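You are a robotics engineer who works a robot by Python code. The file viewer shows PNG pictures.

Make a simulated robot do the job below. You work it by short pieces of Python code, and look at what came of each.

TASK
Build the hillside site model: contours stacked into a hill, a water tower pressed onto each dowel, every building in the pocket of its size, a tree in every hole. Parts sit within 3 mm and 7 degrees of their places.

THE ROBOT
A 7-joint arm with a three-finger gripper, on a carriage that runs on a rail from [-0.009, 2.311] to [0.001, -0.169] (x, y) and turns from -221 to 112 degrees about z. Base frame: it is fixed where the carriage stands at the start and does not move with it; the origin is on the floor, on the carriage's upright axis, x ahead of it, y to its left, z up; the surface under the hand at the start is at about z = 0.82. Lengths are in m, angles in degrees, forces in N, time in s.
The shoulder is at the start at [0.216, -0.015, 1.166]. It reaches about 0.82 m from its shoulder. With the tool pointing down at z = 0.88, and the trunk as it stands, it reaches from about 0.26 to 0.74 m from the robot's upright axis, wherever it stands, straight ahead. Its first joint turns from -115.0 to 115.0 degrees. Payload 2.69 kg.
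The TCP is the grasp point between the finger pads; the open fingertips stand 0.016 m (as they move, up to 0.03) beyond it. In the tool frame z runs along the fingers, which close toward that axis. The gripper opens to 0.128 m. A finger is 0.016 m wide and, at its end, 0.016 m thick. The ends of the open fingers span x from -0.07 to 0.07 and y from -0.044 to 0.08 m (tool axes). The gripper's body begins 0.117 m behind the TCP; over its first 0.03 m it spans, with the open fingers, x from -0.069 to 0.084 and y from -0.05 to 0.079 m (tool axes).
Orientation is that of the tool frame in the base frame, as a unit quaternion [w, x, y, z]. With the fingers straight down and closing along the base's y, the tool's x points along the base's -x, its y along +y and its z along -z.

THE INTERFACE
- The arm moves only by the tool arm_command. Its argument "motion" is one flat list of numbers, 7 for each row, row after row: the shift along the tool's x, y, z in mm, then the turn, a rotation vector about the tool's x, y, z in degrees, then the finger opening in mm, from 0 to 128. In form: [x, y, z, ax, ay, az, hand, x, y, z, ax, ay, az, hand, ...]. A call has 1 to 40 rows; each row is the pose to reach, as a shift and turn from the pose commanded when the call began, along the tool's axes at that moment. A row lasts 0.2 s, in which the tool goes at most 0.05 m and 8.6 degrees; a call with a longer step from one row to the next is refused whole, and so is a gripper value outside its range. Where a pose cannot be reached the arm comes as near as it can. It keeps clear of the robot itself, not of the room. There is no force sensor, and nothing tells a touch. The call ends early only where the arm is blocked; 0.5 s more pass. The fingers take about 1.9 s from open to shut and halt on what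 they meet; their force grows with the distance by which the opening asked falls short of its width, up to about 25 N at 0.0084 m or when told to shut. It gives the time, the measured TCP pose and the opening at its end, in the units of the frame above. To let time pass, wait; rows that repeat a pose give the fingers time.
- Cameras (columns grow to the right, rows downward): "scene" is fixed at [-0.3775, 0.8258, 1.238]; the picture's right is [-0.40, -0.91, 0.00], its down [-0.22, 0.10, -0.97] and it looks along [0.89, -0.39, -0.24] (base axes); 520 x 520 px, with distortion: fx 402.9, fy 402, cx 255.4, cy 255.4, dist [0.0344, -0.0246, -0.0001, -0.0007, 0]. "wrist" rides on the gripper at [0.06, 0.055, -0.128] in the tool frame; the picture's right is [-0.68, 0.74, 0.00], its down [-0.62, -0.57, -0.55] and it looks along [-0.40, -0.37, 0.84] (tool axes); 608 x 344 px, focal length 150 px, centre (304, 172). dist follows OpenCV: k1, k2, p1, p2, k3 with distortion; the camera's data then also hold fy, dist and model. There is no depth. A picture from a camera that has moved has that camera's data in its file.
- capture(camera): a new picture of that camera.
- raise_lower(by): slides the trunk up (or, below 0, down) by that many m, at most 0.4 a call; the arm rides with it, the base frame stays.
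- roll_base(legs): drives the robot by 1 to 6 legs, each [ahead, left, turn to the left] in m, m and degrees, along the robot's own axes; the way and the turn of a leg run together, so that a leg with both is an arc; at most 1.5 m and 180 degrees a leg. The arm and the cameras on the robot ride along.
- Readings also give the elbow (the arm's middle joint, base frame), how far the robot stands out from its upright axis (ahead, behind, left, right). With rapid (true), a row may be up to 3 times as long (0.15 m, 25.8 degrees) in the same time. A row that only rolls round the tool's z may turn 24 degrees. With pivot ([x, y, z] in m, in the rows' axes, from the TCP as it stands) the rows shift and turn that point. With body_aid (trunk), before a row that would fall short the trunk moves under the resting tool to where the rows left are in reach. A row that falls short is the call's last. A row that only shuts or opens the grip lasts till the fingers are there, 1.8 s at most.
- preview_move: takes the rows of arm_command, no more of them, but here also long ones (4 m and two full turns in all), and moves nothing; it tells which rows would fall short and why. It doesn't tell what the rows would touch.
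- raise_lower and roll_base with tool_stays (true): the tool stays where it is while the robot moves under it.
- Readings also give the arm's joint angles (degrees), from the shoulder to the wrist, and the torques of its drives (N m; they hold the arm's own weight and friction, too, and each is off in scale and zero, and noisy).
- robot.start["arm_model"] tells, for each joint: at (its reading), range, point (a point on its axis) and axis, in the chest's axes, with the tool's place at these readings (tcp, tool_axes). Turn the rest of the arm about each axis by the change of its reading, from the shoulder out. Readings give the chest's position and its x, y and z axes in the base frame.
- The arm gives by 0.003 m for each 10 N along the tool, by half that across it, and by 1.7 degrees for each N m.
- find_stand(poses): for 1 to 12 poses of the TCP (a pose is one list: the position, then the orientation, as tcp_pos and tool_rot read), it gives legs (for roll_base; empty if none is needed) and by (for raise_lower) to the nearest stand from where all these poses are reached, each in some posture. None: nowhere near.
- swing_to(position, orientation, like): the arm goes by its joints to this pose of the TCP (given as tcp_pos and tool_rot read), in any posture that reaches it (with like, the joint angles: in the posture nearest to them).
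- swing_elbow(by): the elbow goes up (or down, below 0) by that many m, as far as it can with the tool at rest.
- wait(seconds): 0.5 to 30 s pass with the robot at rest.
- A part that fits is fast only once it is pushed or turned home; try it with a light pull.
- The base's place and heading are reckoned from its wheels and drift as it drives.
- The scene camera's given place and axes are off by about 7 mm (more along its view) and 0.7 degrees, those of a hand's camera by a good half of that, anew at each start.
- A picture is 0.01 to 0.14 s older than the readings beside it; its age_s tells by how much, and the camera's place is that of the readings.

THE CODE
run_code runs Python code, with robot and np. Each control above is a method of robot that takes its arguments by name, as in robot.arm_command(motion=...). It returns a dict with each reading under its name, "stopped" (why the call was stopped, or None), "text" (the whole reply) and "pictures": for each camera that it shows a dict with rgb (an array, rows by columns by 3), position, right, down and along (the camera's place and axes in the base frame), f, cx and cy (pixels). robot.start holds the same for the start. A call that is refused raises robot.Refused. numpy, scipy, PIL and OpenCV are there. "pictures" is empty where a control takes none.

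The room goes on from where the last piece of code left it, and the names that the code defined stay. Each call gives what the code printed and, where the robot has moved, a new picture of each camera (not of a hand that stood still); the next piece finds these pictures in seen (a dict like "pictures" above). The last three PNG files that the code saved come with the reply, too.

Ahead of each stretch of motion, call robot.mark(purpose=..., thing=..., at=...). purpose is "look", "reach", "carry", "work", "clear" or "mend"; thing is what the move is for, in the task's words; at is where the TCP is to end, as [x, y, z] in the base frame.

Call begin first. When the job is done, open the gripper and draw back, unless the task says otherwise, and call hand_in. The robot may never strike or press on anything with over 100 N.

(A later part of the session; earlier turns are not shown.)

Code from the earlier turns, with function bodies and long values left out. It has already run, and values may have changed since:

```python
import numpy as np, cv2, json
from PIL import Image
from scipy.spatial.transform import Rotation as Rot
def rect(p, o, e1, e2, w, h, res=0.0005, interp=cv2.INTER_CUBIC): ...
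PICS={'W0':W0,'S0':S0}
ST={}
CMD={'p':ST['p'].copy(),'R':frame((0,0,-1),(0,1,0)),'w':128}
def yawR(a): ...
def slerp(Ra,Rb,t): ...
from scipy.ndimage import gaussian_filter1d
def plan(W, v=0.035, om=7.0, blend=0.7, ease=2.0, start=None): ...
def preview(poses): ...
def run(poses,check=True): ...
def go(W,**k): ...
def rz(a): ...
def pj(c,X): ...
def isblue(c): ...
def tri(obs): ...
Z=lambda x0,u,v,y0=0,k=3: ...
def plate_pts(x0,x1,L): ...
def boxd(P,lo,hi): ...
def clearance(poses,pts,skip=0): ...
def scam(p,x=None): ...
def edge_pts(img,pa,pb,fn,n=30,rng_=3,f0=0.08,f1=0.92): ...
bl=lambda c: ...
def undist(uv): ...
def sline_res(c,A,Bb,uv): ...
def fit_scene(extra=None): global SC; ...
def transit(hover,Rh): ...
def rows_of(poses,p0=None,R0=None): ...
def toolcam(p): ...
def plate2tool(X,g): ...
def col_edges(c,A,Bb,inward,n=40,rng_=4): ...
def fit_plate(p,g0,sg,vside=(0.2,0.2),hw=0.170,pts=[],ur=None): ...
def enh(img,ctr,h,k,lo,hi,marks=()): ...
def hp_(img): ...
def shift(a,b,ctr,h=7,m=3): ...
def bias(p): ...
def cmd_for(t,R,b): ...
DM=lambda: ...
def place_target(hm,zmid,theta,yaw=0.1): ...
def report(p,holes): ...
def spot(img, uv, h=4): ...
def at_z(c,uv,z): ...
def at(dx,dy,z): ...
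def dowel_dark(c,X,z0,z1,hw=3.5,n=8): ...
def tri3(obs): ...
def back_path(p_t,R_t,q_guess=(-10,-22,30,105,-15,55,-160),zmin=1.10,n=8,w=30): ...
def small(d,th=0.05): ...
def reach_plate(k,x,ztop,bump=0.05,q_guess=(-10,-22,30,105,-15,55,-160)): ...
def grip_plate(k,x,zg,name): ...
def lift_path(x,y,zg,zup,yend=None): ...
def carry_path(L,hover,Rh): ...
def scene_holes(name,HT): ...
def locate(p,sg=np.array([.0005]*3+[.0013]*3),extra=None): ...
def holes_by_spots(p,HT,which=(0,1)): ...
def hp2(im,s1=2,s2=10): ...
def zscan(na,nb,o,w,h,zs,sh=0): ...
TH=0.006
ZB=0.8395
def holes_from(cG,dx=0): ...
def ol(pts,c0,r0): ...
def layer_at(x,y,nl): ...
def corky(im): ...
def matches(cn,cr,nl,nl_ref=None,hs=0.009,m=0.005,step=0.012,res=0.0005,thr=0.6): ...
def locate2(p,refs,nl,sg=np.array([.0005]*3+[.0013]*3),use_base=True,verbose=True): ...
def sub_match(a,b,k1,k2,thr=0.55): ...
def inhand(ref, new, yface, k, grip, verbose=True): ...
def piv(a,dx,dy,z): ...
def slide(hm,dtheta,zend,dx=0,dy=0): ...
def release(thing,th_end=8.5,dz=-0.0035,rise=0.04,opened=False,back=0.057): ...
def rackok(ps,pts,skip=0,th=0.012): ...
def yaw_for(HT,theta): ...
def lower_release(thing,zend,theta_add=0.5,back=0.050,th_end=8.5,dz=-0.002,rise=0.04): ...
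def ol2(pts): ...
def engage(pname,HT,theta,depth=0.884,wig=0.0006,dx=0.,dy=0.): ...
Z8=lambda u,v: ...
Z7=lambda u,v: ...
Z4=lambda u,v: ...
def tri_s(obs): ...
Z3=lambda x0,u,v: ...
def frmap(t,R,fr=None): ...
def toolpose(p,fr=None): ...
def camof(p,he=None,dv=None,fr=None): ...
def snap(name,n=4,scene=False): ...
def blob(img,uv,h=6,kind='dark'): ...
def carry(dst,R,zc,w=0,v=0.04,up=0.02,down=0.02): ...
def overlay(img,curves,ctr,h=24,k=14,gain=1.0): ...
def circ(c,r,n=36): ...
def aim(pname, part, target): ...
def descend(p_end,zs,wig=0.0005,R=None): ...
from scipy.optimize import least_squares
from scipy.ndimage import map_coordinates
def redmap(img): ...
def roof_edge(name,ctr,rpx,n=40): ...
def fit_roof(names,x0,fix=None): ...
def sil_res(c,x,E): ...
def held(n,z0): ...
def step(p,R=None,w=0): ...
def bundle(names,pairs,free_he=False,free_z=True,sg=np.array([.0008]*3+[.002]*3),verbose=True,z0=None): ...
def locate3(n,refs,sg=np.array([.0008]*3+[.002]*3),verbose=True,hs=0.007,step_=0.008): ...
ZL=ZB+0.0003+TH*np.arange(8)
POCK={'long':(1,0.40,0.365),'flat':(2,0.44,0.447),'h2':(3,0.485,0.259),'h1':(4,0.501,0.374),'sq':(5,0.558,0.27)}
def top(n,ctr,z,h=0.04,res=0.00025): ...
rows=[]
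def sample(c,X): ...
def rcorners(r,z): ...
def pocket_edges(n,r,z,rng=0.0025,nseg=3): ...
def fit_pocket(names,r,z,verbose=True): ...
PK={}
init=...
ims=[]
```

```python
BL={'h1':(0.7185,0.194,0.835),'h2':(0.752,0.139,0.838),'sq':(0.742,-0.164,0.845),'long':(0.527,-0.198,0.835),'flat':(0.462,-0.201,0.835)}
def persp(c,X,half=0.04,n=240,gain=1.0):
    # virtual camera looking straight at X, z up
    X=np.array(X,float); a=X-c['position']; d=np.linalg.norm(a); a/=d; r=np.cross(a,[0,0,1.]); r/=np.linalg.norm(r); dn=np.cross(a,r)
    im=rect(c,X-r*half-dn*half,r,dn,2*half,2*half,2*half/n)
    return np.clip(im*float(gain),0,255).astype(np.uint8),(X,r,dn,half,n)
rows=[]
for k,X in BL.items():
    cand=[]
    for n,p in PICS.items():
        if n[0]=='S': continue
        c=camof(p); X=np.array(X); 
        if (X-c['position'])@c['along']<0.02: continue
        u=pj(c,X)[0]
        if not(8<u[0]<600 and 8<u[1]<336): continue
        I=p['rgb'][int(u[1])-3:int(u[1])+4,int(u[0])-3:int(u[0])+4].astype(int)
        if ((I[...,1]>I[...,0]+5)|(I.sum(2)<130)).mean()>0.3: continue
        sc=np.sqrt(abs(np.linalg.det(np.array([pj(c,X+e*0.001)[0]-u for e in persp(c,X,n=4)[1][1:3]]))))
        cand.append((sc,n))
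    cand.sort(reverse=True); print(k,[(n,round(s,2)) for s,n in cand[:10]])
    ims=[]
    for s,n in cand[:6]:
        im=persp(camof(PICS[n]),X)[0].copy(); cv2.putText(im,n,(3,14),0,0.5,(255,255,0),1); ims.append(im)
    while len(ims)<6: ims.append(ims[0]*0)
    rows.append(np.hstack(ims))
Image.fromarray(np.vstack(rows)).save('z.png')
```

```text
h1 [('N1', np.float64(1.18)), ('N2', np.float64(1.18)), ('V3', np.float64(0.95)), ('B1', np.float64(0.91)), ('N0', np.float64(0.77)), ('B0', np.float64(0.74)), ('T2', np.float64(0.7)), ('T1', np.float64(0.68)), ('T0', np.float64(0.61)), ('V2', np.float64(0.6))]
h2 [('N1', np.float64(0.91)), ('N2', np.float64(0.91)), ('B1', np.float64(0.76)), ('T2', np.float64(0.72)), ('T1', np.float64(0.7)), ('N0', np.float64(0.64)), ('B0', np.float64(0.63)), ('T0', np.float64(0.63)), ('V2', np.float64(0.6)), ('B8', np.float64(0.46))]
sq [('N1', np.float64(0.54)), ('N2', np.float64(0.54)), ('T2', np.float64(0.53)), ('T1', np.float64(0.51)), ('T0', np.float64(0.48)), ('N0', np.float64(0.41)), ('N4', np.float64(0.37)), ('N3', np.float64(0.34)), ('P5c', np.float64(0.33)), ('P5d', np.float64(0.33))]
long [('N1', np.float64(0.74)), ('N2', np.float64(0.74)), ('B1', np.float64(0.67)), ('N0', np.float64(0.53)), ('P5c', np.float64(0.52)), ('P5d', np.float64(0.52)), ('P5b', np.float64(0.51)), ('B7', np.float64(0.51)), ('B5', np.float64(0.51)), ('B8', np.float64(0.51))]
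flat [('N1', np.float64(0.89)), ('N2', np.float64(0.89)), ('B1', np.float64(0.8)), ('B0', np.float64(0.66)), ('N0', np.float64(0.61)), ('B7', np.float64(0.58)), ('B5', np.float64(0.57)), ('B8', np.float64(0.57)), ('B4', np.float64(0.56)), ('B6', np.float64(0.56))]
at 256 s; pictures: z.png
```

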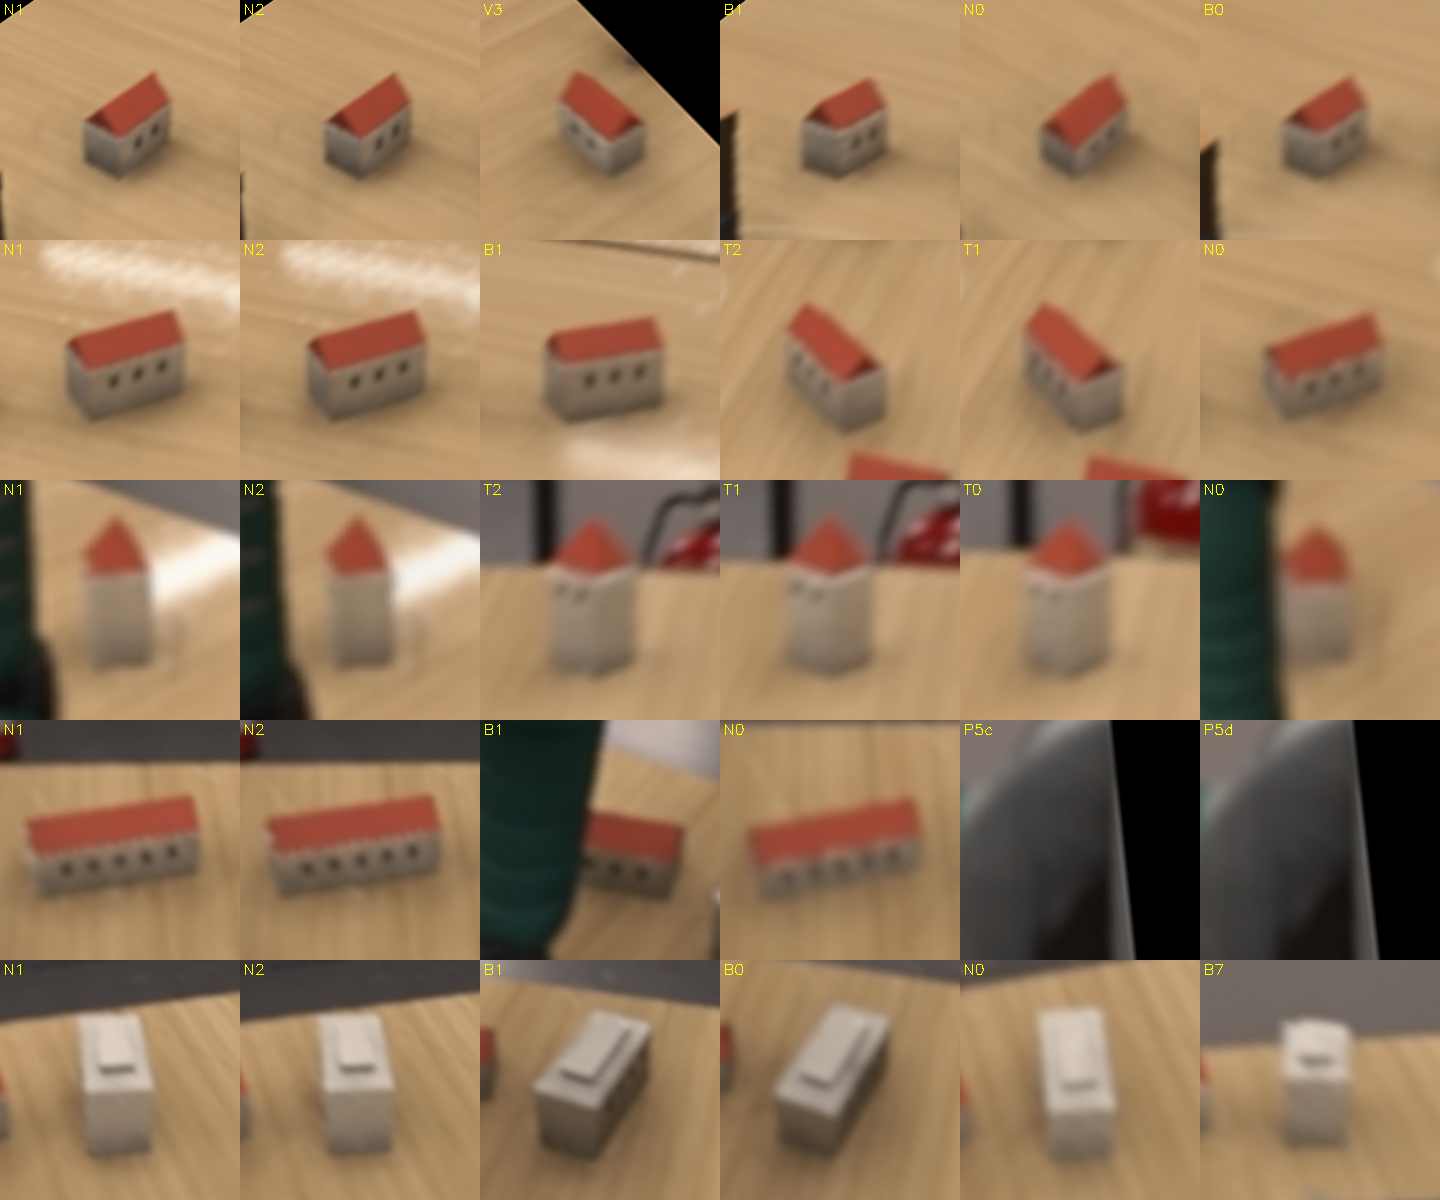

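```python
ZT=0.8213
def tile_hit(n,X,uv,z):
    c=camof(PICS[n]); _,(X,r,dn,half,N)=persp(c,X); P=X+r*(uv[0]*2*half/N-half)+dn*(uv[1]*2*half/N-half); d=P-c['position']; return c['position']+d*(z-c['position'][2])/d[2]
for k,n,pts in [('h1','N1',[(84,162),(119,179),(170,133)]),('h2','N1',[(68,145),(92,180),(184,146)]),('sq','T2',[(71,185),(114,197),(154,182)]),('flat','B1',[(61,183),(115,200),(163,125)]),('long','N1',[(35,160),(43,177),(197,152)])]:
    P=np.array([tile_hit(n,BL[k],u,ZT) for u in pts]); d=P[2]-P[1]
    print(k,np.round((P[0]+P[2])/2,4),np.round(np.linalg.norm(P[0]-P[1]),4),np.round(np.linalg.norm(d),4),round(np.degrees(np.arctan2(d[1],d[0])),1))
def bmodel(kind,L,W,H,Hr):
    # faces in the part's frame (x long axis, z up from its base), outward order
    a,b=L/2,W/2; q=[(a,b),(-a,b),(-a,-b),(a,-b)]; F=[]
    for i in range(4):
        p0,p1=q[i],q[(i+1)%4]; F.append([(*p0,0),(*p1,0),(*p1,H),(*p0,H)])
    F.append([(*p,H) for p in q])
    if kind=='flat':
        q=[(a*0.72,b*0.55),(-a*0.72,b*0.55),(-a*0.72,-b*0.55),(a*0.72,-b*0.55)]
        for i in range(4):
            p0,p1=q[i],q[(i+1)%4]; F.append([(*p0,H),(*p1,H),(*p1,H+Hr),(*p0,H+Hr)])
        F.append([(*p,H+Hr) for p in q])
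    else:
        s=0.0004; a-=s; b-=s; q=[(a,b),(-a,b),(-a,-b),(a,-b)]
        if kind=='sq':
            for i in range(4): F.append([(*q[i],H),(*q[(i+1)%4],H),(0,0,H+Hr)])
        else:
            F+= [[(a,b,H),(-a,b,H),(-a,0,H+Hr),(a,0,H+Hr)],[(-a,-b,H),(a,-b,H),(a,0,H+Hr),(-a,0,H+Hr)],[(a,-b,H),(a,b,H),(a,0,H+Hr)],[(-a,b,H),(-a,-b,H),(-a,0,H+Hr)]]
    return [np.array(f,float) for f in F]
def polymask(uv,U,V,s=0.35):
    # soft coverage of a convex polygon
    m=uv.mean(0); out=np.ones(U.shape)
    for i in range(len(uv)):
        A,Bq=uv[i],uv[(i+1)%len(uv)]; n=np.array([Bq[1]-A[1],A[0]-Bq[0]]); n/=np.linalg.norm(n)+1e-12
        if (A-m)@n<0: n=-n
        out*=np.clip(0.5-((U-A[0])*n[0]+(V-A[1])*n[1])/(2*s),0,1)
    return out
SS=2
def synth(c,F,T,Rm,box,mask=None,sig=0.85,shadow=True,bg=None,ret=False):
    x0,y0,x1,y1=box; V,U=np.mgrid[0:(y1-y0)*SS,0:(x1-x0)*SS]; U=x0+(U+0.5)/SS-0.5; V=y0+(V+0.5)/SS-0.5
    Bs=[]; cover=np.zeros(U.shape)
    for i,f in enumerate(F):
        P=f@Rm.T+T; n=np.cross(P[1]-P[0],P[2]-P[0])
        if n@(c['position']-P[0])<=0: continue
        m=polymask(pj(c,P),U,V,0.5/SS)
        if i>4: Bs=[b*(1-m) for b in Bs] if len(F)>9 else [b*(1-m) if j<nb else b for j,b in enumerate(Bs)]
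        else: nb=len(Bs)+1
        Bs.append(m)
    cover=np.clip(sum(Bs),0,1); tot=np.maximum(sum(Bs),1); Bs=[b/tot for b in Bs]; nf=len(Bs)
    un=(U-U.mean())/(x1-x0); vn=(V-V.mean())/(y1-y0)
    Bs+=[(1-cover)*g for g in (1,un,vn)]
    if shadow:
        P=F[4].copy(); P[:,2]=0; uv=pj(c,P@Rm.T+T); sc=np.linalg.norm(uv[0]-uv[2])/np.linalg.norm(P[0]-P[2])
        m=polymask(uv,U,V,0.5/SS); Bs+=[(1-cover)*gaussian_filter(m,sc*s*SS) for s in (0.003,0.008)]
    A=np.stack([gaussian_filter(b,sig*SS).reshape(y1-y0,SS,x1-x0,SS).mean((1,3)).ravel() for b in Bs],1)
    Y=c['rgb'][y0:y1,x0:x1].reshape(-1,3).astype(float); w=np.ones(len(Y)) if mask is None else mask.ravel().astype(float)
    Aw=A*w[:,None]; co=np.linalg.solve(Aw.T@Aw+0.02*np.eye(A.shape[1]),Aw.T@(Y*w[:,None])+0.02*np.r_[np.tile([140,110,90],(nf,1)),np.zeros((A.shape[1]-nf,3))])
    r=(A@co-Y)*w[:,None]
    if ret: return (A@co).reshape(y1-y0,x1-x0,3)
    return np.c_[r.mean(1),(r[:,0]-r[:,1])*1.5,(r[:,0]-r[:,2])*1.5].ravel()
from scipy.ndimage import gaussian_filter, binary_dilation
def roi(c,F,T,Rm,mg=4):
    uv=pj(c,np.vstack(F)@Rm.T+T); x0,y0=np.maximum(np.floor(uv.min(0)-mg-1),0).astype(int); x1,y1=np.minimum(np.ceil(uv.max(0)+mg+2),[608,344]).astype(int)
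    m=np.zeros((y1-y0,x1-x0),np.uint8); cv2.fillConvexPoly(m,cv2.convexHull(np.round(uv-[x0,y0]).astype(np.int32)),1); m=binary_dilation(m,iterations=mg)
    I=c['rgb'][y0:y1,x0:x1].astype(int); m&=~binary_dilation(I[...,1]>I[...,0]+4,iterations=3)
    return (x0,y0,x1,y1),m
def fit_building(kind,names,x0,fixsize=None,z=ZT,shift=0.5,show_=True,iters=2):
    # x: cx,cy (m), yaw (deg), L,W,H,Hr (m); each picture may shift by a little (pose noise)
    cs=[camof(PICS[n]) for n in names]; x=np.r_[np.array(x0)*[1e3,1e3,1,1e3,1e3,1e3,1e3],np.zeros(2*len(names))]; xp=x.copy()
    def get(x): return bmodel(kind,*(x[3:7]*1e-3)),np.array([x[0]*1e-3,x[1]*1e-3,z]),rz(x[2])
    def cam(i,x): c=dict(cs[i]); c['cx']+=x[7+2*i]; c['cy']+=x[8+2*i]; return c
    for it in range(iters):
        R_=[roi(cam(i,x),*get(x)) for i in range(len(cs))]
        def res(x):
            g=get(x); out=[synth(cam(i,x),*g,R_[i][0],R_[i][1],sig=0.85)/12 for i in range(len(cs))]
            out=[np.sign(r)*np.sqrt(2*(np.sqrt(1+r*r)-1)) for r in out]
            pri=[x[7:]/shift*2,(x[3:7]-xp[3:7])/(fixsize or 3)*2]
            if kind=='sq': pri.append([(x[3]-x[4])*10])
            return np.concatenate(out+pri)
        def jac(x):
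            r0=res(x); return np.stack([(res(x+e*0.05)-r0)/0.05 for e in np.eye(len(x))],1)
        x=least_squares(res,x,jac,max_nfev=12,xtol=1e-6,ftol=1e-4).x
    print(kind,np.round(x[:7],1),'shifts',np.round(x[7:],1))
    ims=[]
    for i,n in enumerate(names):
        F,T,Rm=get(x); c=cam(i,x); E=[]
        for f in F:
            P=f@Rm.T+T
            if np.cross(P[1]-P[0],P[2]-P[0])@(c['position']-P[0])>0: E+=[np.linspace(P[j],P[(j+1)%len(P)],7) for j in range(len(P))]
        uv=pj(c,np.vstack(E)); h=int(np.ptp(uv,axis=0).max()/2+5); im=overlay(c['rgb'],[uv],(uv.min(0)+uv.max(0))/2,h=h,k=max(280//(2*h),1)+1); ims.append(cv2.resize(im,(280,280),interpolation=cv2.INTER_AREA))
    return x[:7]*[1e-3,1e-3,1,1e-3,1e-3,1e-3,1e-3],ims
print(rz(30))
```

```text
h1 [0.7224 0.1935 0.8213] 0.0148 0.031 1.3
h2 [0.7603 0.1399 0.8213] 0.0214 0.037 -38.3
sq [ 0.7449 -0.1666  0.8213] 0.0184 0.0196 -126.6
flat [ 0.4636 -0.1992  0.8213] 0.0194 0.0405 -100.7
long [ 0.5282 -0.1964  0.8213] 0.01 0.0536 -165.9
[[ 0.866 -0.5    0.   ]
 [ 0.5    0.866  0.   ]
 [ 0.     0.     1.   ]]
at 256 s; pictures: none, as the robot has not moved
```

```python
import time
BD={}; rows=[]
for k,kind,names_,x0 in [('h1','gable',['N1','V3','B1','T2'],(0.7215,0.1938,1,0.027,0.015,0.016,0.007)),('h2','gable',['N1','B1','T2','N0'],(0.759,0.139,-38,0.036,0.018,0.022,0.008))]:
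    t0=time.time(); BD[k],ims=fit_building(kind,names_,x0); rows.append(np.hstack(ims)); print(time.time()-t0)
Image.fromarray(np.vstack(rows)).save('z.png')
```

```text
gable [720.4 193.1  -2.7  26.8  16.3  16.3   8. ] shifts [ 0.5  0.9 -0.1 -1.   0.3  0.  -0.2  1.3]
13.284497737884521
gable [756.3 140.  -42.4  36.2  18.4  19.4   8.3] shifts [ 0.2  1.2  0.1  0.3 -0.3  2.1 -0.1  0. ]
12.736775398254395
at 256 s; pictures: z.png
```

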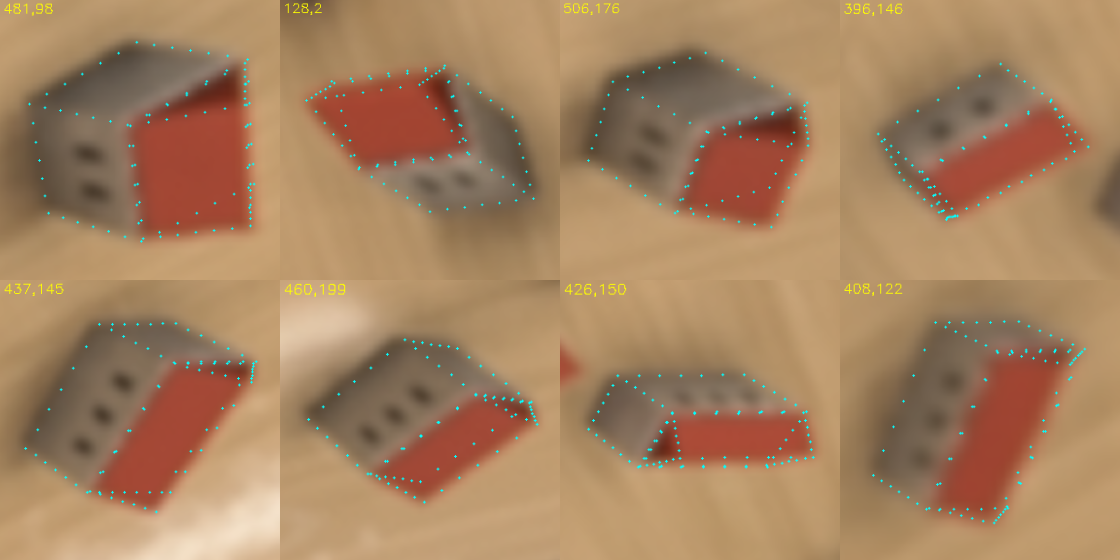

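```python
rows=[]
for k,kind,names_,x0 in [('sq','sq',['N1','T2','T1','N0'],(0.7445,-0.1665,54,0.020,0.020,0.036,0.016)),('long','gable',['N1','N0','B1','B8'],(0.528,-0.198,14,0.054,0.017,0.017,0.008)),('flat','flat',['N1','B1','B0','N0'],(0.463,-0.1995,79,0.044,0.020,0.026,0.003))]:
    t0=time.time(); BD[k],ims=fit_building(kind,names_,x0); rows.append(np.hstack(ims)); print(time.time()-t0)
Image.fromarray(np.vstack(rows)).save('z.png')
```

```text
sq [ 746.3 -167.4   52.1   20.2   20.2   34.9   16.8] shifts [ 0.3  0.2 -0.3  0.5  0.4  0.3  0.  -0. ]
9.062921285629272
gable [ 529.  -197.7   14.7   55.8   18.2   17.3    9. ] shifts [ 0.   0.7 -0.2  0.4 -0.  -0.5  0.3 -0.1]
10.355103492736816
flat [ 463.5 -200.3   79.4   46.    21.1   25.     5.3] shifts [ 0.4  0.6  0.  -0.4 -0.1  0.4  0.   0.4]
8.572904825210571
at 256 s; pictures: z.png
```

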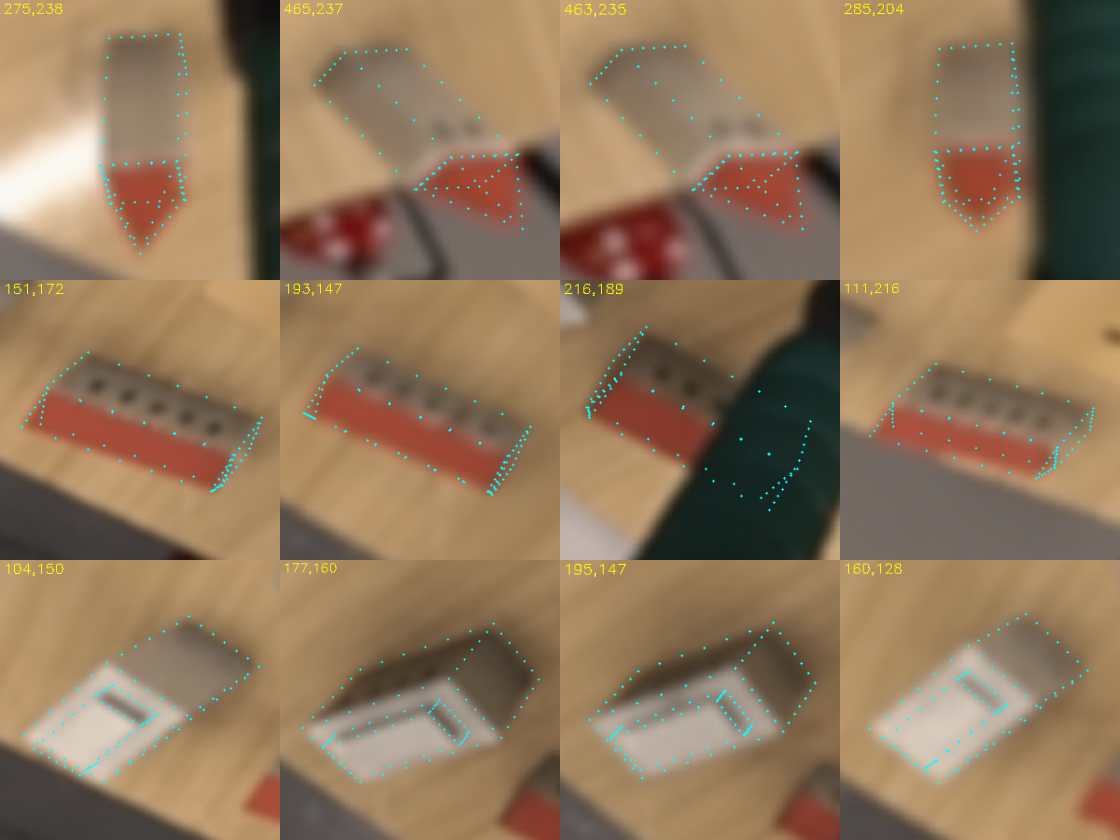

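```python
print([(j['range']) for j in robot.start['arm_model']['joints']] if 'joints' in robot.start['arm_model'] else robot.start['arm_model'])
def tiltR(a,P,t):
    # tool down with yaw a, leaning outward (fingers away from the shoulder) by t degrees
    d=np.array(P[:2])-np.array([0.216,0.031]); d/=np.linalg.norm(d); ax=np.array([d[1],-d[0],0])
    return Rot.from_rotvec(ax*np.radians(t)).as_matrix()@yawR(a)
print(tiltR(0,(0.75,0.031),10)[:,2])
def grip_off(W): r=(W+0.004)/1.5; return r-W/2
def reachable(P,R,z=0.98):
    t=preview([(CMD['p']+[0,0,0.05],CMD['R'],44),(np.array([0.58,0.1,z]),slerp(CMD['R'],R,0.5),44),(np.array(P)+[0,0,0.04],R,44),(np.array(P),R,44)]); return 'every row' in t,t
for k,alist in [('flat',[79.4]),('long',[14.7]),('h1',[-2.7]),('h2',[-42.4,137.6]),('sq',[52.1,-37.9,142.1])]:
    for a in alist:
        for t in [0,2,4,6,8,10]:
            b=BD[k]; P=np.array([b[0],b[1],0.861])-yawR(a)[:,1]*grip_off(b[4]); ok,tx=reachable(P,tiltR(a,P,t))
            if ok: break
        print(k,a,t,ok,tx[:150] if not ok else '')
for k,r in PK.items():
    for a in (r[2],r[2]-180): print(k,round(a,1),reachable([r[0],r[1],ZL[POCK[k][0]]+0.037],yawR(a))[1][:160])
```

```text
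{'at': [5.57, 9.63, 15.36, 97.03, -22.75, 79.97, -37.96], 'range': [[-112.0, 112.0], [-135.0, 135.0], [-18.0, 155.0], [2.0, 147.0], [-164.0, 164.0], [-164.0, 164.0], [-172.0, 172.0]], 'point': [[0.06, 0.0, -0.1], [0.2163, -0.0152, -0.02], [0.2163, -0.0152, 0.0], [0.3223, -0.0441, 0.2677], [0.4018, -0.0657, 0.2717], [0.5432, -0.1041, 0.2113], [0.5432, -0.1041, 0.1413]], 'axis': [[0.0, 0.0, -1.0], [0.0, 0.0, -1.0], [0.2623, 0.965, 0.0], [0.2623, 0.965, 0.0], [0.8923, -0.2425, -0.3809], [0.5326, 0.6828, -0.5001], [0.0, 0.0001, -1.0]], 'slides': [False, False, False, False, False, False, False], 'tcp': [0.5432, -0.1041, -0.0687], 'tool_axes': [[-1.0, 0.0001, 0.0], [0.0001, 1.0, 0.0001], [0.0, 0.0001, -1.0]]}
[ 0.1736  0.     -0.9848]
flat 79.4 0 True 
long 14.7 0 True 
h1 -2.7 0 True 
h2 -42.4 4 True 
h2 137.6 6 True 
sq 52.1 10 True 
sq -37.9 8 True 
sq 142.1 10 False would fall short: row 3, 4 (row 3: joint 7 at its end (1 is at the shoulder); short by 0.008 m and 2.0 degrees; another posture of the arm reaches the
long 97.2 every row is in reach
long -82.8 every row is in reach
flat 74.3 every row is in reach
flat -105.7 every row is in reach
h2 99.8 every row is in reach
h2 -80.2 every row is in reach
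h1 96.6 every row is in reach
h1 -83.4 every row is in reach
sq 96.4 every row is in reach
sq -83.6 every row is in reach
at 256 s; pictures: scene, wrist
```

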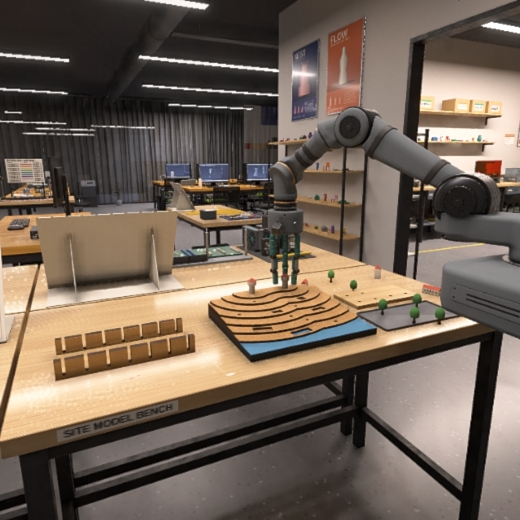

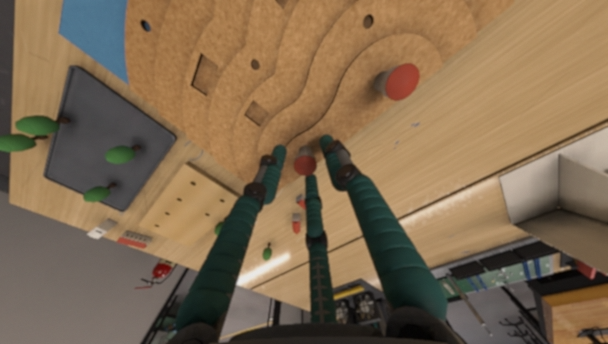

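```python
b=BD['flat']; Rg=yawR(b[2]); Pg=np.array([b[0],b[1],0.8643])-Rg[:,1]*grip_off(0.021)
robot.mark(purpose='reach',thing='flat-roofed building',at=Pg.round(4).tolist())
p0=CMD['p'].copy()
r=go([(p0+[0,0,0.045],yawR(0),44,0.025),(np.array([0.60,0.22,0.985]),yawR(10),46),(np.array([0.485,-0.15,0.945]),yawR(72),52),(Pg+[0,0,0.036],Rg,52,0.025)],v=0.045,om=7.5)
snap('F0',n=6,scene=True)
x,ims=fit_building('flat',['F0'],BD['flat'],fixsize=0.3,shift=0.02)
Image.fromarray(cv2.resize(ims[0],(700,700),interpolation=cv2.INTER_CUBIC)).save('z.png')
Image.fromarray(PICS['F0']['rgb']).resize((1216,688),Image.BICUBIC).save('a.png')
```

```text
t 260.0 stop None tcp [ 0.4683 -0.2006  0.8983] rot [0.0, -0.64, 0.769, 0.0] w 0.0518 
  q [  37.4  -10.    35.1  120.4   -7.1   28.3 -114.7] tq [ -1.79   0.24 -14.53  -3.25  -0.23   0.     0.07] chest [-0.0001  0.0469  1.161 ] xyh [-0.0003, 0.0459, -0.5]
  meas-cmd mm [-1.3  0.9 -2. ] deg [0.   0.   0.18]
flat [ 463.4 -202.8   79.5   46.3   21.4   25.     5.1] shifts [-0.  0.]
at 260 s; pictures: scene, wrist, z.png, a.png
```

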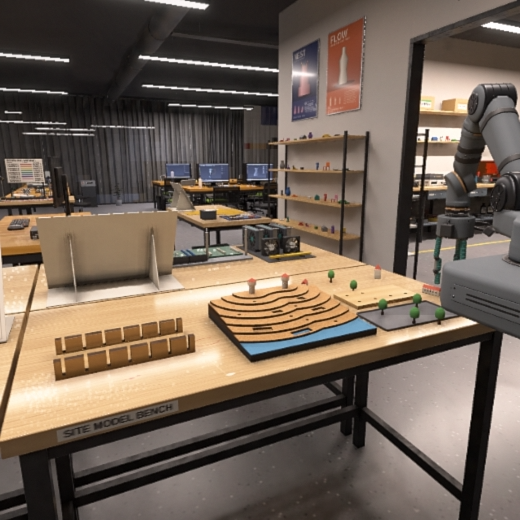

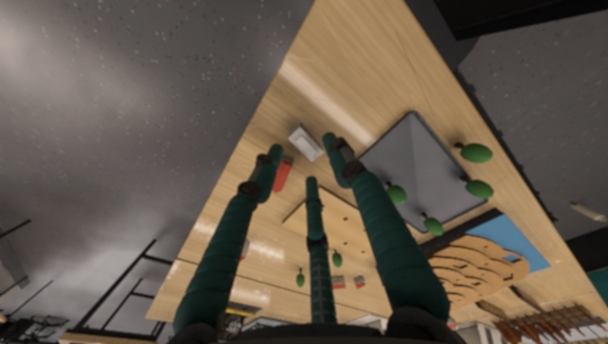

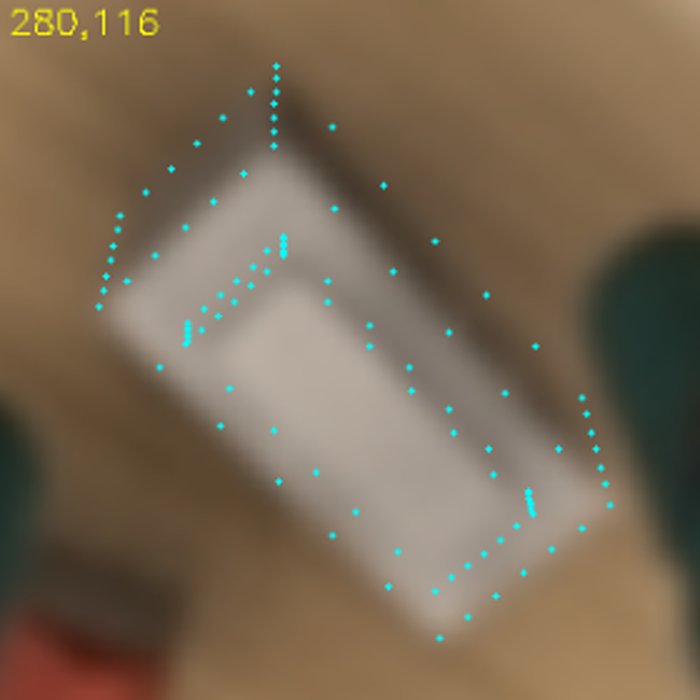

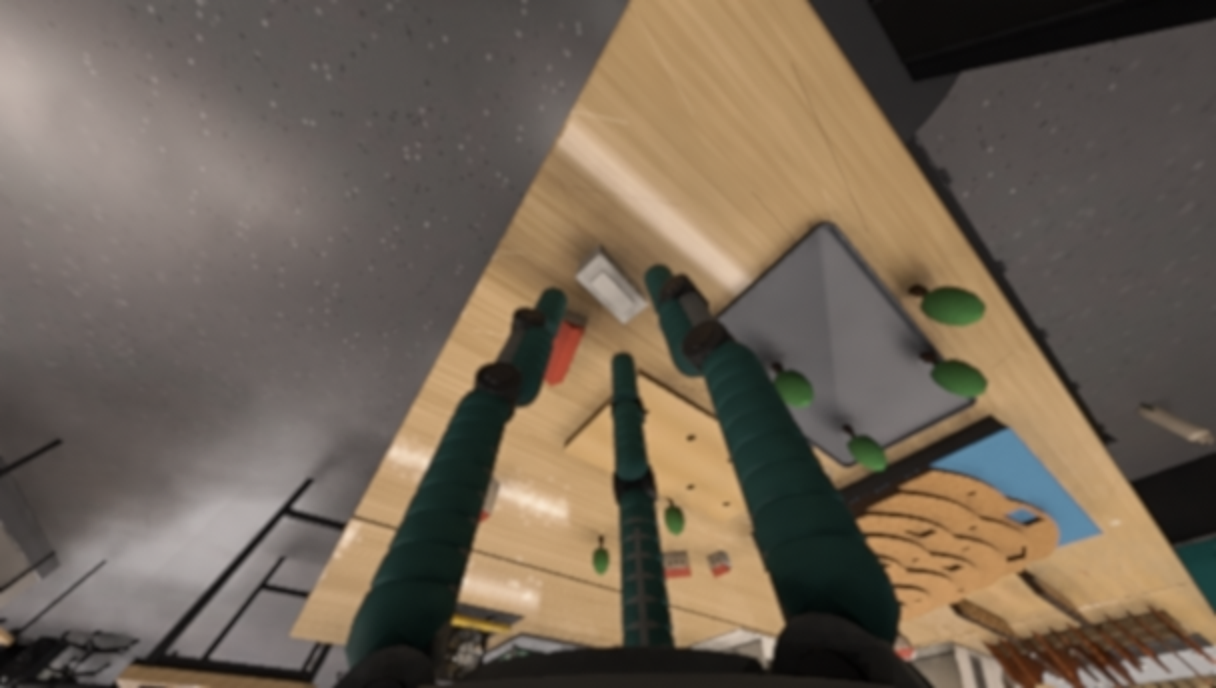

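```python
Rg=yawR(79.4); Pg=np.array([0.4643,-0.2020,0.8657])-Rg[:,1]*grip_off(0.021)
r=run(plan([(Pg,Rg,48)],v=0.02)+[(Pg,Rg,0)])
snap('F1',n=6,scene=True)
c=camof(PICS['F1']); print(c['t'])
Image.fromarray(overlay(PICS['F1']['rgb'],[],(308,152),h=36,k=12,gain=1.5)).save('z.png')
```

```text
t 261.7 stop None tcp [ 0.4711 -0.203   0.8649] rot [0.0, -0.64, 0.769, 0.002] w 0.0326 
  q [  37.3   -9.8   41.5  119.5   -5.5   22.2 -113.1] tq [ -1.42  -0.11 -15.07  -3.16  -0.08   0.06  -0.03] chest [0.0001 0.0467 1.161 ] xyh [-0.0003, 0.0458, -0.5]
  meas-cmd mm [ 0.7  0.1 -0.8] deg [0.18 0.15 0.14]
[ 0.4708 -0.2032  0.8647]
at 262 s; pictures: scene, wrist, z.png
```

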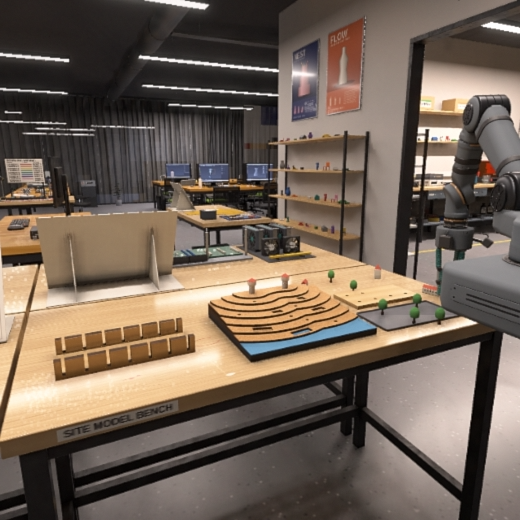

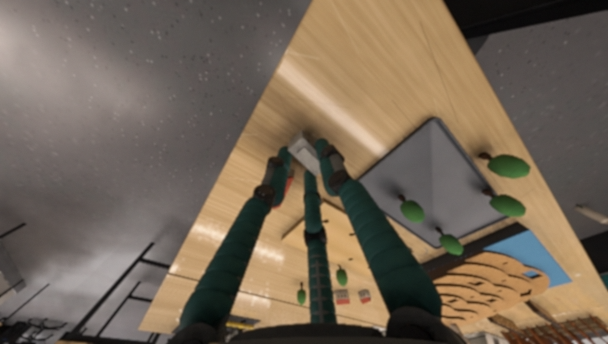

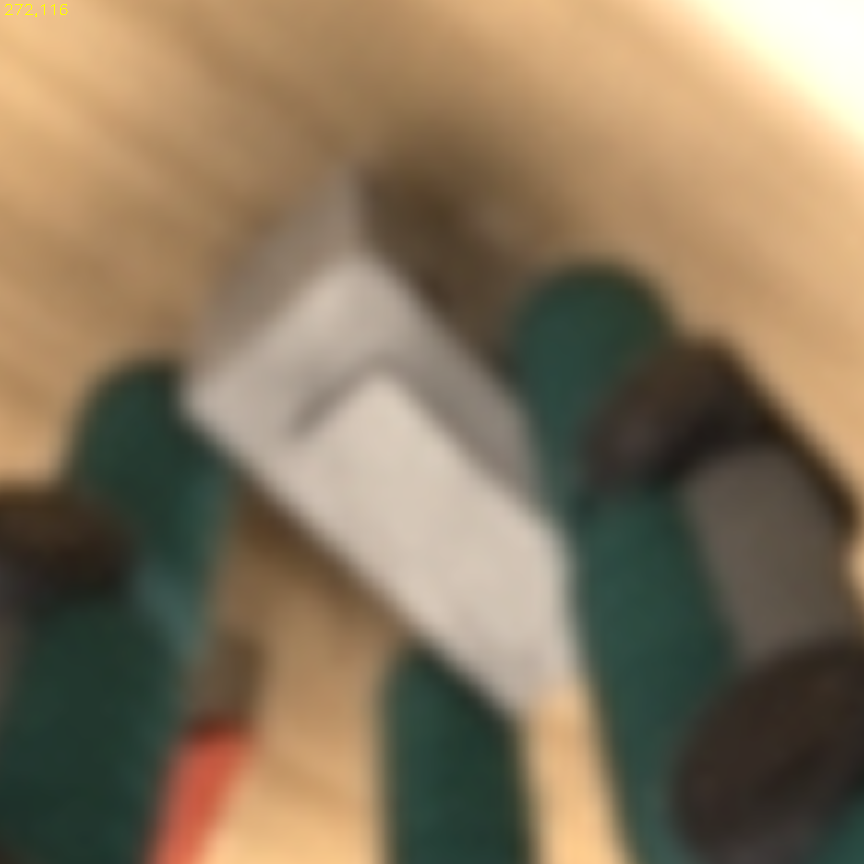

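```python
pk=PK['flat']; Rp=yawR(pk[2]); Pp=np.array([pk[0],pk[1],ZL[2]+0.0434])-Rp[:,1]*0.006
robot.mark(purpose='carry',thing='flat-roofed building to its pocket',at=(Pp-[0,0,0.006]).round(4).tolist())
p0=CMD['p'].copy()
r=go([(p0+[0,0,0.04],Rg,0,0.025),(np.array([0.472,-0.13,0.95]),Rg,0),(np.array([0.452,0.38,0.96]),Rp,0),(Pp+[0,0,0.035],Rp,0,0.025)],v=0.045)
snap('F2',n=8,scene=True)
c=locate3('F2',['N3','T3','N6'])
C=rcorners(pk,ZL[2]); L=np.vstack([np.linspace(C[i],C[(i+1)%4],10) for i in range(4)])
Image.fromarray(overlay(PICS['F2']['rgb'],[pj(c,L)],(306,146),h=36,k=12,gain=1.3)).save('z.png')
```

```text
t 266.0 stop None tcp [0.4452 0.4447 0.9306] rot [0.002, -0.603, 0.798, 0.0] w 0.0326 
  q [-33.  -18.7  41.3  94.7 -13.5  51.1 -36.4] tq [ -0.63  -0.46 -17.64  -4.96   0.08   0.01  -0.02] chest [0.0001 0.0468 1.1614] xyh [-0.0003, 0.0458, -0.5]
  meas-cmd mm [-0.4  0.1  0.4] deg [ 0.14 -0.18 -0.16]
  loc F2 [-0.36 -0.73  0.47] [-0.02 -0.11  0.08] [197, 183, 192] [0.15 0.12] t [0.4451 0.444  0.9314]
at 266 s; pictures: scene, wrist, z.png
```

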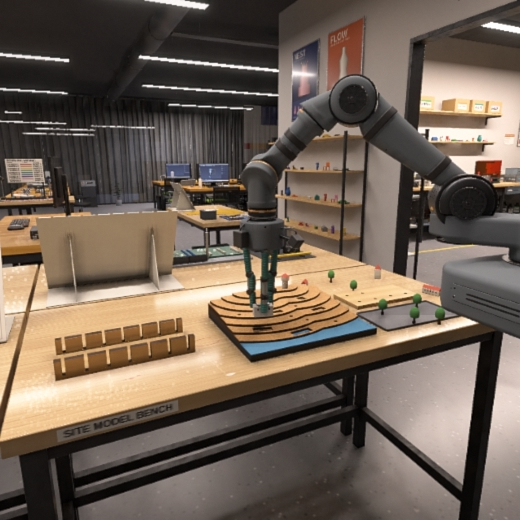

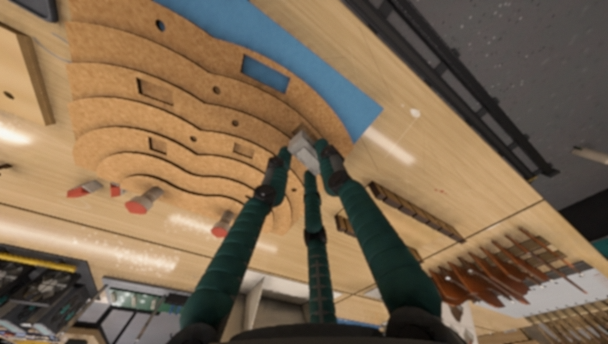

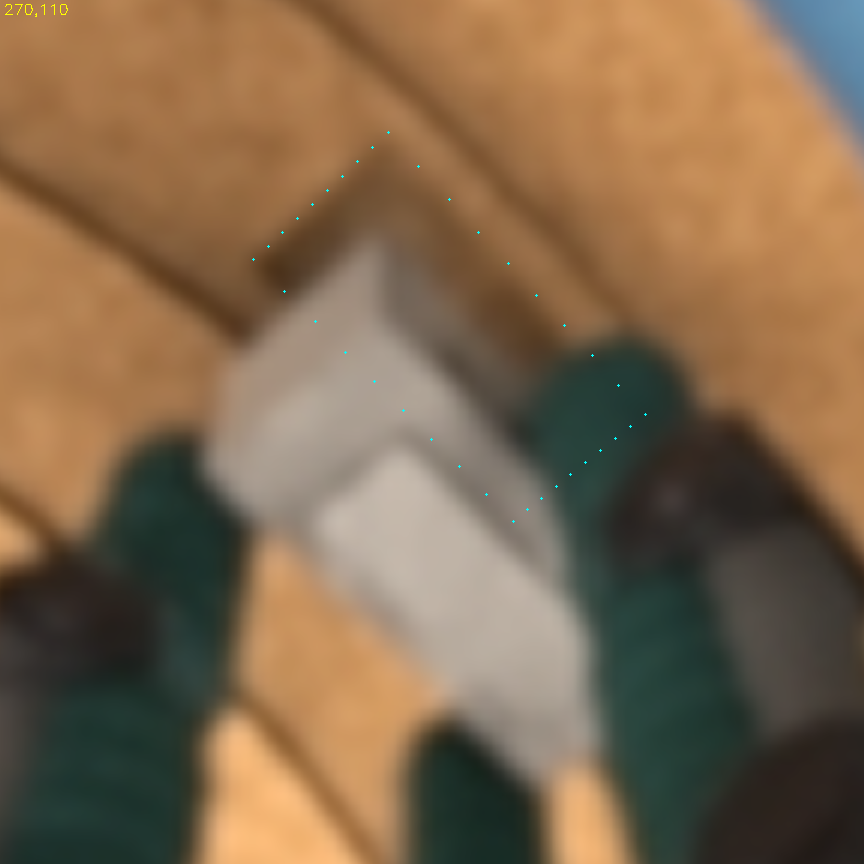

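```python
def bedges(kind,L,W,H,Hr):
    a,b=L/2,W/2
    E={'bx':((a,-b,0),(a,b,0)),'by':((a,b,0),(-a,b,0)),'tx':((a,-b,H),(a,b,H)),'ty':((a,b,H),(-a,b,H)),'tfx':((-a,b,H),(-a,-b,H)),'tfy':((-a,-b,H),(a,-b,H)),
       'v1':((a,b,0),(a,b,H)),'v2':((a,-b,0),(a,-b,H)),'v3':((-a,b,0),(-a,b,H))}
    return {k:np.array(v,float) for k,v in E.items()}
def isfinger(v): return (v[...,1]>v[...,0]+3)
def edge_obs(c,A,Bq,inner,rng=1.6,n=12,trim=1.8,minc=10):
    # sub-pixel edge points along the projected segment; inner: a 3D point on the part's side of the edge
    ua,ub,ui=pj(c,[A,Bq,inner]); t=ub-ua; ln=np.linalg.norm(t); t/=ln; nn=np.array([t[1],-t[0]])
    if (ui-ua)@nn>0: nn=-nn
    I=c['rgb'].astype(np.float32); S=np.arange(-rng-1.5,rng+1.5001,0.1); out=[]
    if ln<2*trim+0.5: return np.zeros((0,3))
    for s in np.arange(trim,ln-trim+1e-6,1.0):
        P=ua+s*t+S[:,None]*nn; v=np.stack([map_coordinates(I[...,k],[P[:,1],P[:,0]],order=3) for k in range(3)],1)
        if isfinger(v[:len(S)//2-12]).any() : continue
        g=np.linalg.norm(np.gradient(v,0.1,axis=0),axis=1); g[:15]=0; g[-15:]=0; i=np.argmax(g)
        if i<=15 or i>=len(S)-16 or g[i]<minc: continue
        w=np.clip(g-0.75*g[i],0,None); out.append((*(ua+s*t+nn*(w@S/w.sum())),g[i]))
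    return np.array(out).reshape(-1,3)
def part_pose(x):
    # x: tool-frame x,y,z of the base centre (mm), yaw, tilt about tool x, tilt about tool y (deg)
    return np.array(x[:3])*1e-3, Rot.from_rotvec(np.radians([x[4],x[5],0])).as_matrix()@rz(x[3])@np.diag([1.,1.,-1.])
def fit_inhand(names,size,x0,use,sg=(3,3,0.6,4,0.7,0.7),ssz=0.3,img=True,rng=1.6,edges=bedges):
    cs=[toolcam(PICS[n]) for n in names]; xp=np.r_[x0,np.array(size)*1e3]; x=xp.copy(); sg=np.r_[sg,[ssz]*4]
    def geo(x):
        T,Rm=part_pose(x); return {k:v@Rm.T+T for k,v in edges('',*(x[6:]*1e-3)).items()},T+Rm@[0,0,x[8]*0.5e-3]
    for it in range(3):
        E,ctr=geo(x); O=[(i,k,edge_obs(c,*E[k],ctr,rng=rng if it==0 else 1.1)) for i,c in enumerate(cs) for k in use[i]]; O=[o for o in O if len(o[2])]
        def rs(x):
            E,ctr=geo(x); out=[]
            for i,k,o in O:
                ua,ub,ui=pj(cs[i],[*E[k],ctr]); t=(ub-ua)/np.linalg.norm(ub-ua); nn=np.array([t[1],-t[0]]); nn*=-np.sign((ui-ua)@nn); out.append((o[:,:2]-ua)@nn)
            return out
        def res(x):
            r=np.concatenate([d/0.2*np.sqrt(min(1,4/len(d)))*np.minimum(1,o[2][:,2]/25) for d,o in zip(rs(x),O)]); return np.r_[np.sign(r)*np.sqrt(np.log1p(r*r)),(x-xp)/sg]
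        x=least_squares(res,x,diff_step=None,x_scale=1).x
    print(np.round(x,2),[(names[i],k,len(o),round(float(np.median(d)),2)) for (i,k,o),d in zip(O,rs(x))])
    if img:
        E,ctr=geo(x); ims=[]
        for i,c in enumerate(cs):
            u0=pj(c,ctr)[0]; im=overlay(c['rgb'],[pj(c,np.linspace(*e,12)) for e in E.values()],u0,h=30,k=12,gain=1.3)
            for j,k,o in O:
                if j==i:
                    for m in o: cv2.circle(im,(int(round((m[0]-round(u0[0])+30)*12)),int(round((m[1]-round(u0[1])+30)*12))),2,(255,0,0),-1)
            ims.append(im)
        Image.fromarray(np.hstack(ims)).save('z.png')
    return x
xh=fit_inhand(['F1','F2'],(0.0452,0.0208,0.025,0.004),(0,5.9,43.4,0,0,0),[['tx','ty','tfx','tfy','v1','v2','bx'],['bx','by','tfx','tfy','ty','v1','v2']],ssz=0.6)
for k in PK:
    print(k); fit_pocket(['F2']+{'long':['N6'],'flat':['T3'],'h2':['N7','B2'],'h1':['N6'],'sq':['N7','B2']}[k],PK[k],ZL[POCK[k][0]])
Image.fromarray(np.hstack([top('F2',PK[k][:2],ZL[POCK[k][0]],0.036,0.00025) for k in PK])).save('z2.png')
```

```text
[ 0.89  6.08 43.1   0.22  0.29 -0.24 45.78 21.53 25.45  4.  ] [('F1', 'tx', 17, -0.05), ('F1', 'ty', 20, 0.12), ('F1', 'tfx', 2, 0.01), ('F1', 'tfy', 35, 0.04), ('F1', 'v1', 5, -0.02), ('F1', 'v2', 3, -0.13), ('F1', 'bx', 1, -0.37), ('F2', 'bx', 15, 0.04), ('F2', 'by', 14, -0.02), ('F2', 'tfx', 5, 0.08), ('F2', 'tfy', 32, -0.18), ('F2', 'ty', 20, -0.05), ('F2', 'v1', 5, 0.17), ('F2', 'v2', 6, 0.03)]
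long
[0.4014 0.3618] yaw 96.9 size [55.7 19.1]
     F2 [-0.01, 0.08, 0.22, 0.0]
     N6 [0.01, -0.09, -0.1, None]
flat
[0.4401 0.4461] yaw 74.5 size [46.3 22.1]
     F2 [-0.45, -0.08, -0.05, None]
     T3 [0.2, 0.15, 0.41, 0.03]
h2
[0.4838 0.2599] yaw 100.1 size [37.1 18.7]
     F2 [0.07, -0.38, -0.04, 0.07]
     N7 [0.19, 0.42, 0.01, 0.02]
     B2 [-0.15, 0.28, 0.04, 0.0]
h1
[0.4996 0.375 ] yaw 96.6 size [28.4 16.4]
     F2 [0.1, 0.02, -0.07, 0.04]
     N6 [-0.02, -0.02, 0.02, -0.03]
sq
[0.5488 0.2748] yaw 96.0 size [21.4 21.8]
     F2 [-0.41, -0.53, -0.74, 0.08]
     N7 [-0.03, 0.3, 0.53, 0.09]
     B2 [0.18, 0.33, 0.03, -0.17]
at 266 s; pictures: z.png, z2.png
```

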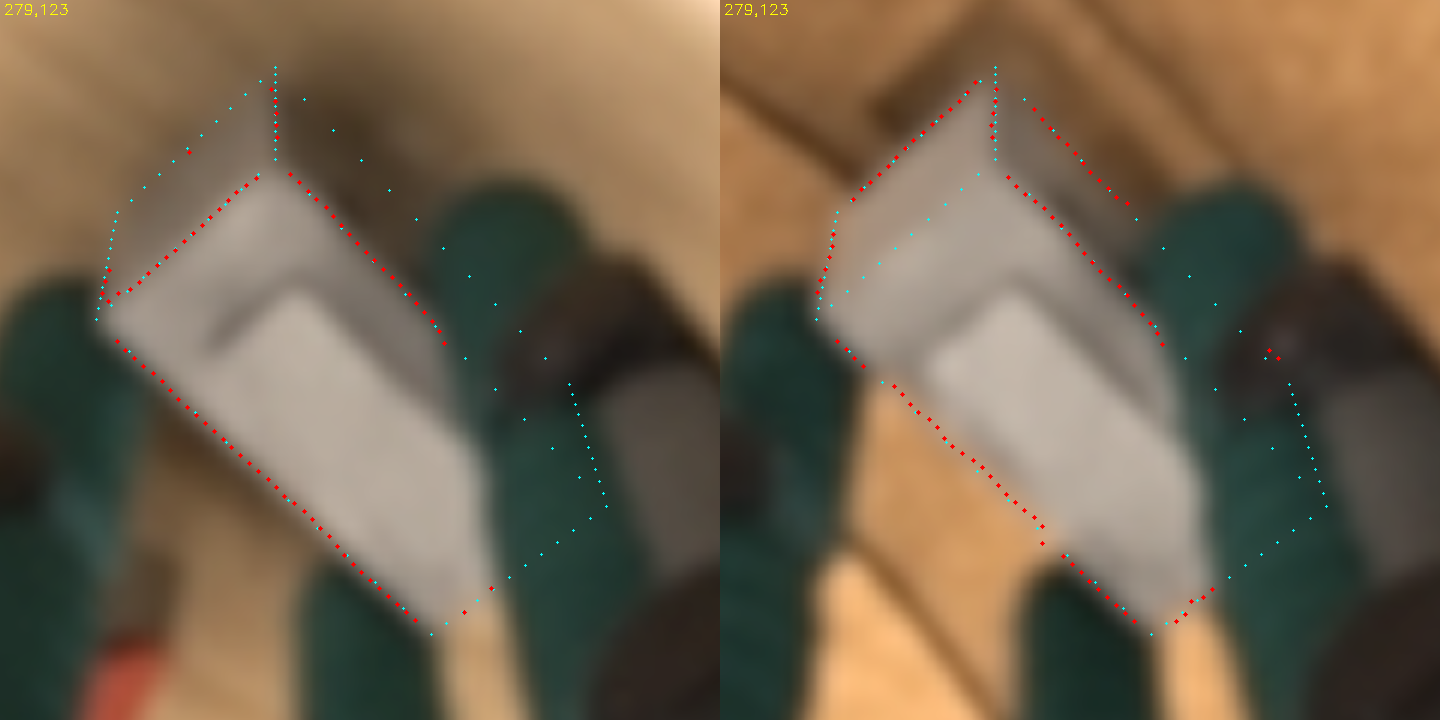

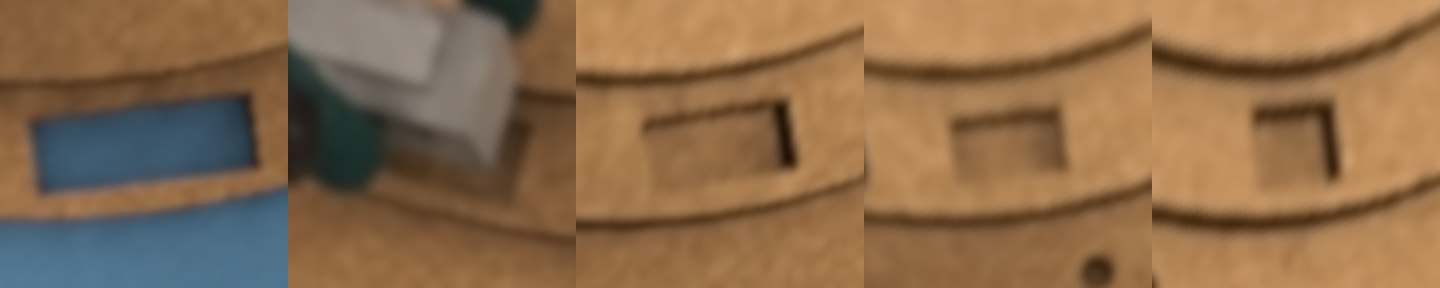

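```python
def part_world(n,xh):
    c=camof(PICS[n]); T,Rm=part_pose(xh); P=c['t']+c['R']@T; e=c['R']@Rm[:,0]; up=c['R']@Rm[:,2]
    return P,np.degrees(np.arctan2(e[1],e[0])),up
def place_cmd(n,xh,pk,zbase,sym=180,level=False):
    P,yaw,up=part_world(n,xh); da=(pk[2]-yaw+sym/2)%sym-sym/2; D=rz(da)
    if level: D=Rot.from_rotvec(np.cross(up,[0,0,1.])).as_matrix()@D
    c=camof(PICS[n]); tgt=np.array([pk[0],pk[1],zbase]); tn=tgt-D@(P-c['t'])
    print('  part off by',np.round((P-tgt)*1e3,2),'yaw',round(-da,2),'tilt',np.round(np.degrees(up[:2]),2))
    return CMD['p']+tn-c['t'],D@CMD['R']
def show_align(n,xh,pk,z,name='z.png',edges=bedges,gain=1.4):
    c=camof(PICS[n]); ct=toolcam(PICS[n]); T,Rm=part_pose(xh); C=rcorners(pk,z); L=np.vstack([np.linspace(C[i],C[(i+1)%4],14) for i in range(4)])
    u0=pj(ct,T)[0]+[0,4]; a=overlay(c['rgb'],[pj(c,L)],u0,h=26,k=14,gain=gain); b=overlay(c['rgb'],[],u0,h=26,k=14,gain=gain)
    for k,e in edges('',*(xh[6:]*1e-3)).items():
        if k[0]=='b':
            for m in pj(ct,np.linspace(*e,12)@Rm.T+T): cv2.circle(a,(int(round((m[0]-round(u0[0])+26)*14)),int(round((m[1]-round(u0[1])+26)*14))),1,(255,255,0),-1)
    Image.fromarray(np.hstack([a,b])).save(name)
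pk=np.array([0.4402,0.4461,74.5,0.0465,0.0222]); PK['flat']=pk
p,R=place_cmd('F2',xh,pk,ZL[2]+0.003)
r=go([(p,R,0)],v=0.02)
snap('F3',n=8); locate3('F3',['F2']); p,R=place_cmd('F3',xh,pk,ZL[2]); show_align('F3',xh,pk,ZL[2])
```

```text
part off by [-1.03 -1.28 33.51] yaw -0.51 tilt [-0.61 -0.23]
t 267.1 stop None tcp [0.4476 0.4455 0.8988] rot [0.003, -0.607, 0.795, 0.001] w 0.0326 
  q [-32.6 -19.   45.8  95.1 -11.7  45.1 -35.2] tq [ -1.5   -0.57 -17.97  -4.77   0.05   0.03   0.03] chest [-0.      0.0467  1.1614] xyh [-0.0003, 0.0458, -0.5]
  meas-cmd mm [ 1.  -0.4  2.1] deg [ 0.3 -0.2 -0.1]
  loc F3 [ 0.24  0.24 -0.  ] [ 0.03 -0.06 -0.02] [327] [0.09 0.07] t [0.4472 0.4458 0.8987]
  part off by [1.14 0.64 3.76] yaw -0.04 tilt [-0.6  -0.41]
at 267 s; pictures: scene, wrist, z.png
```

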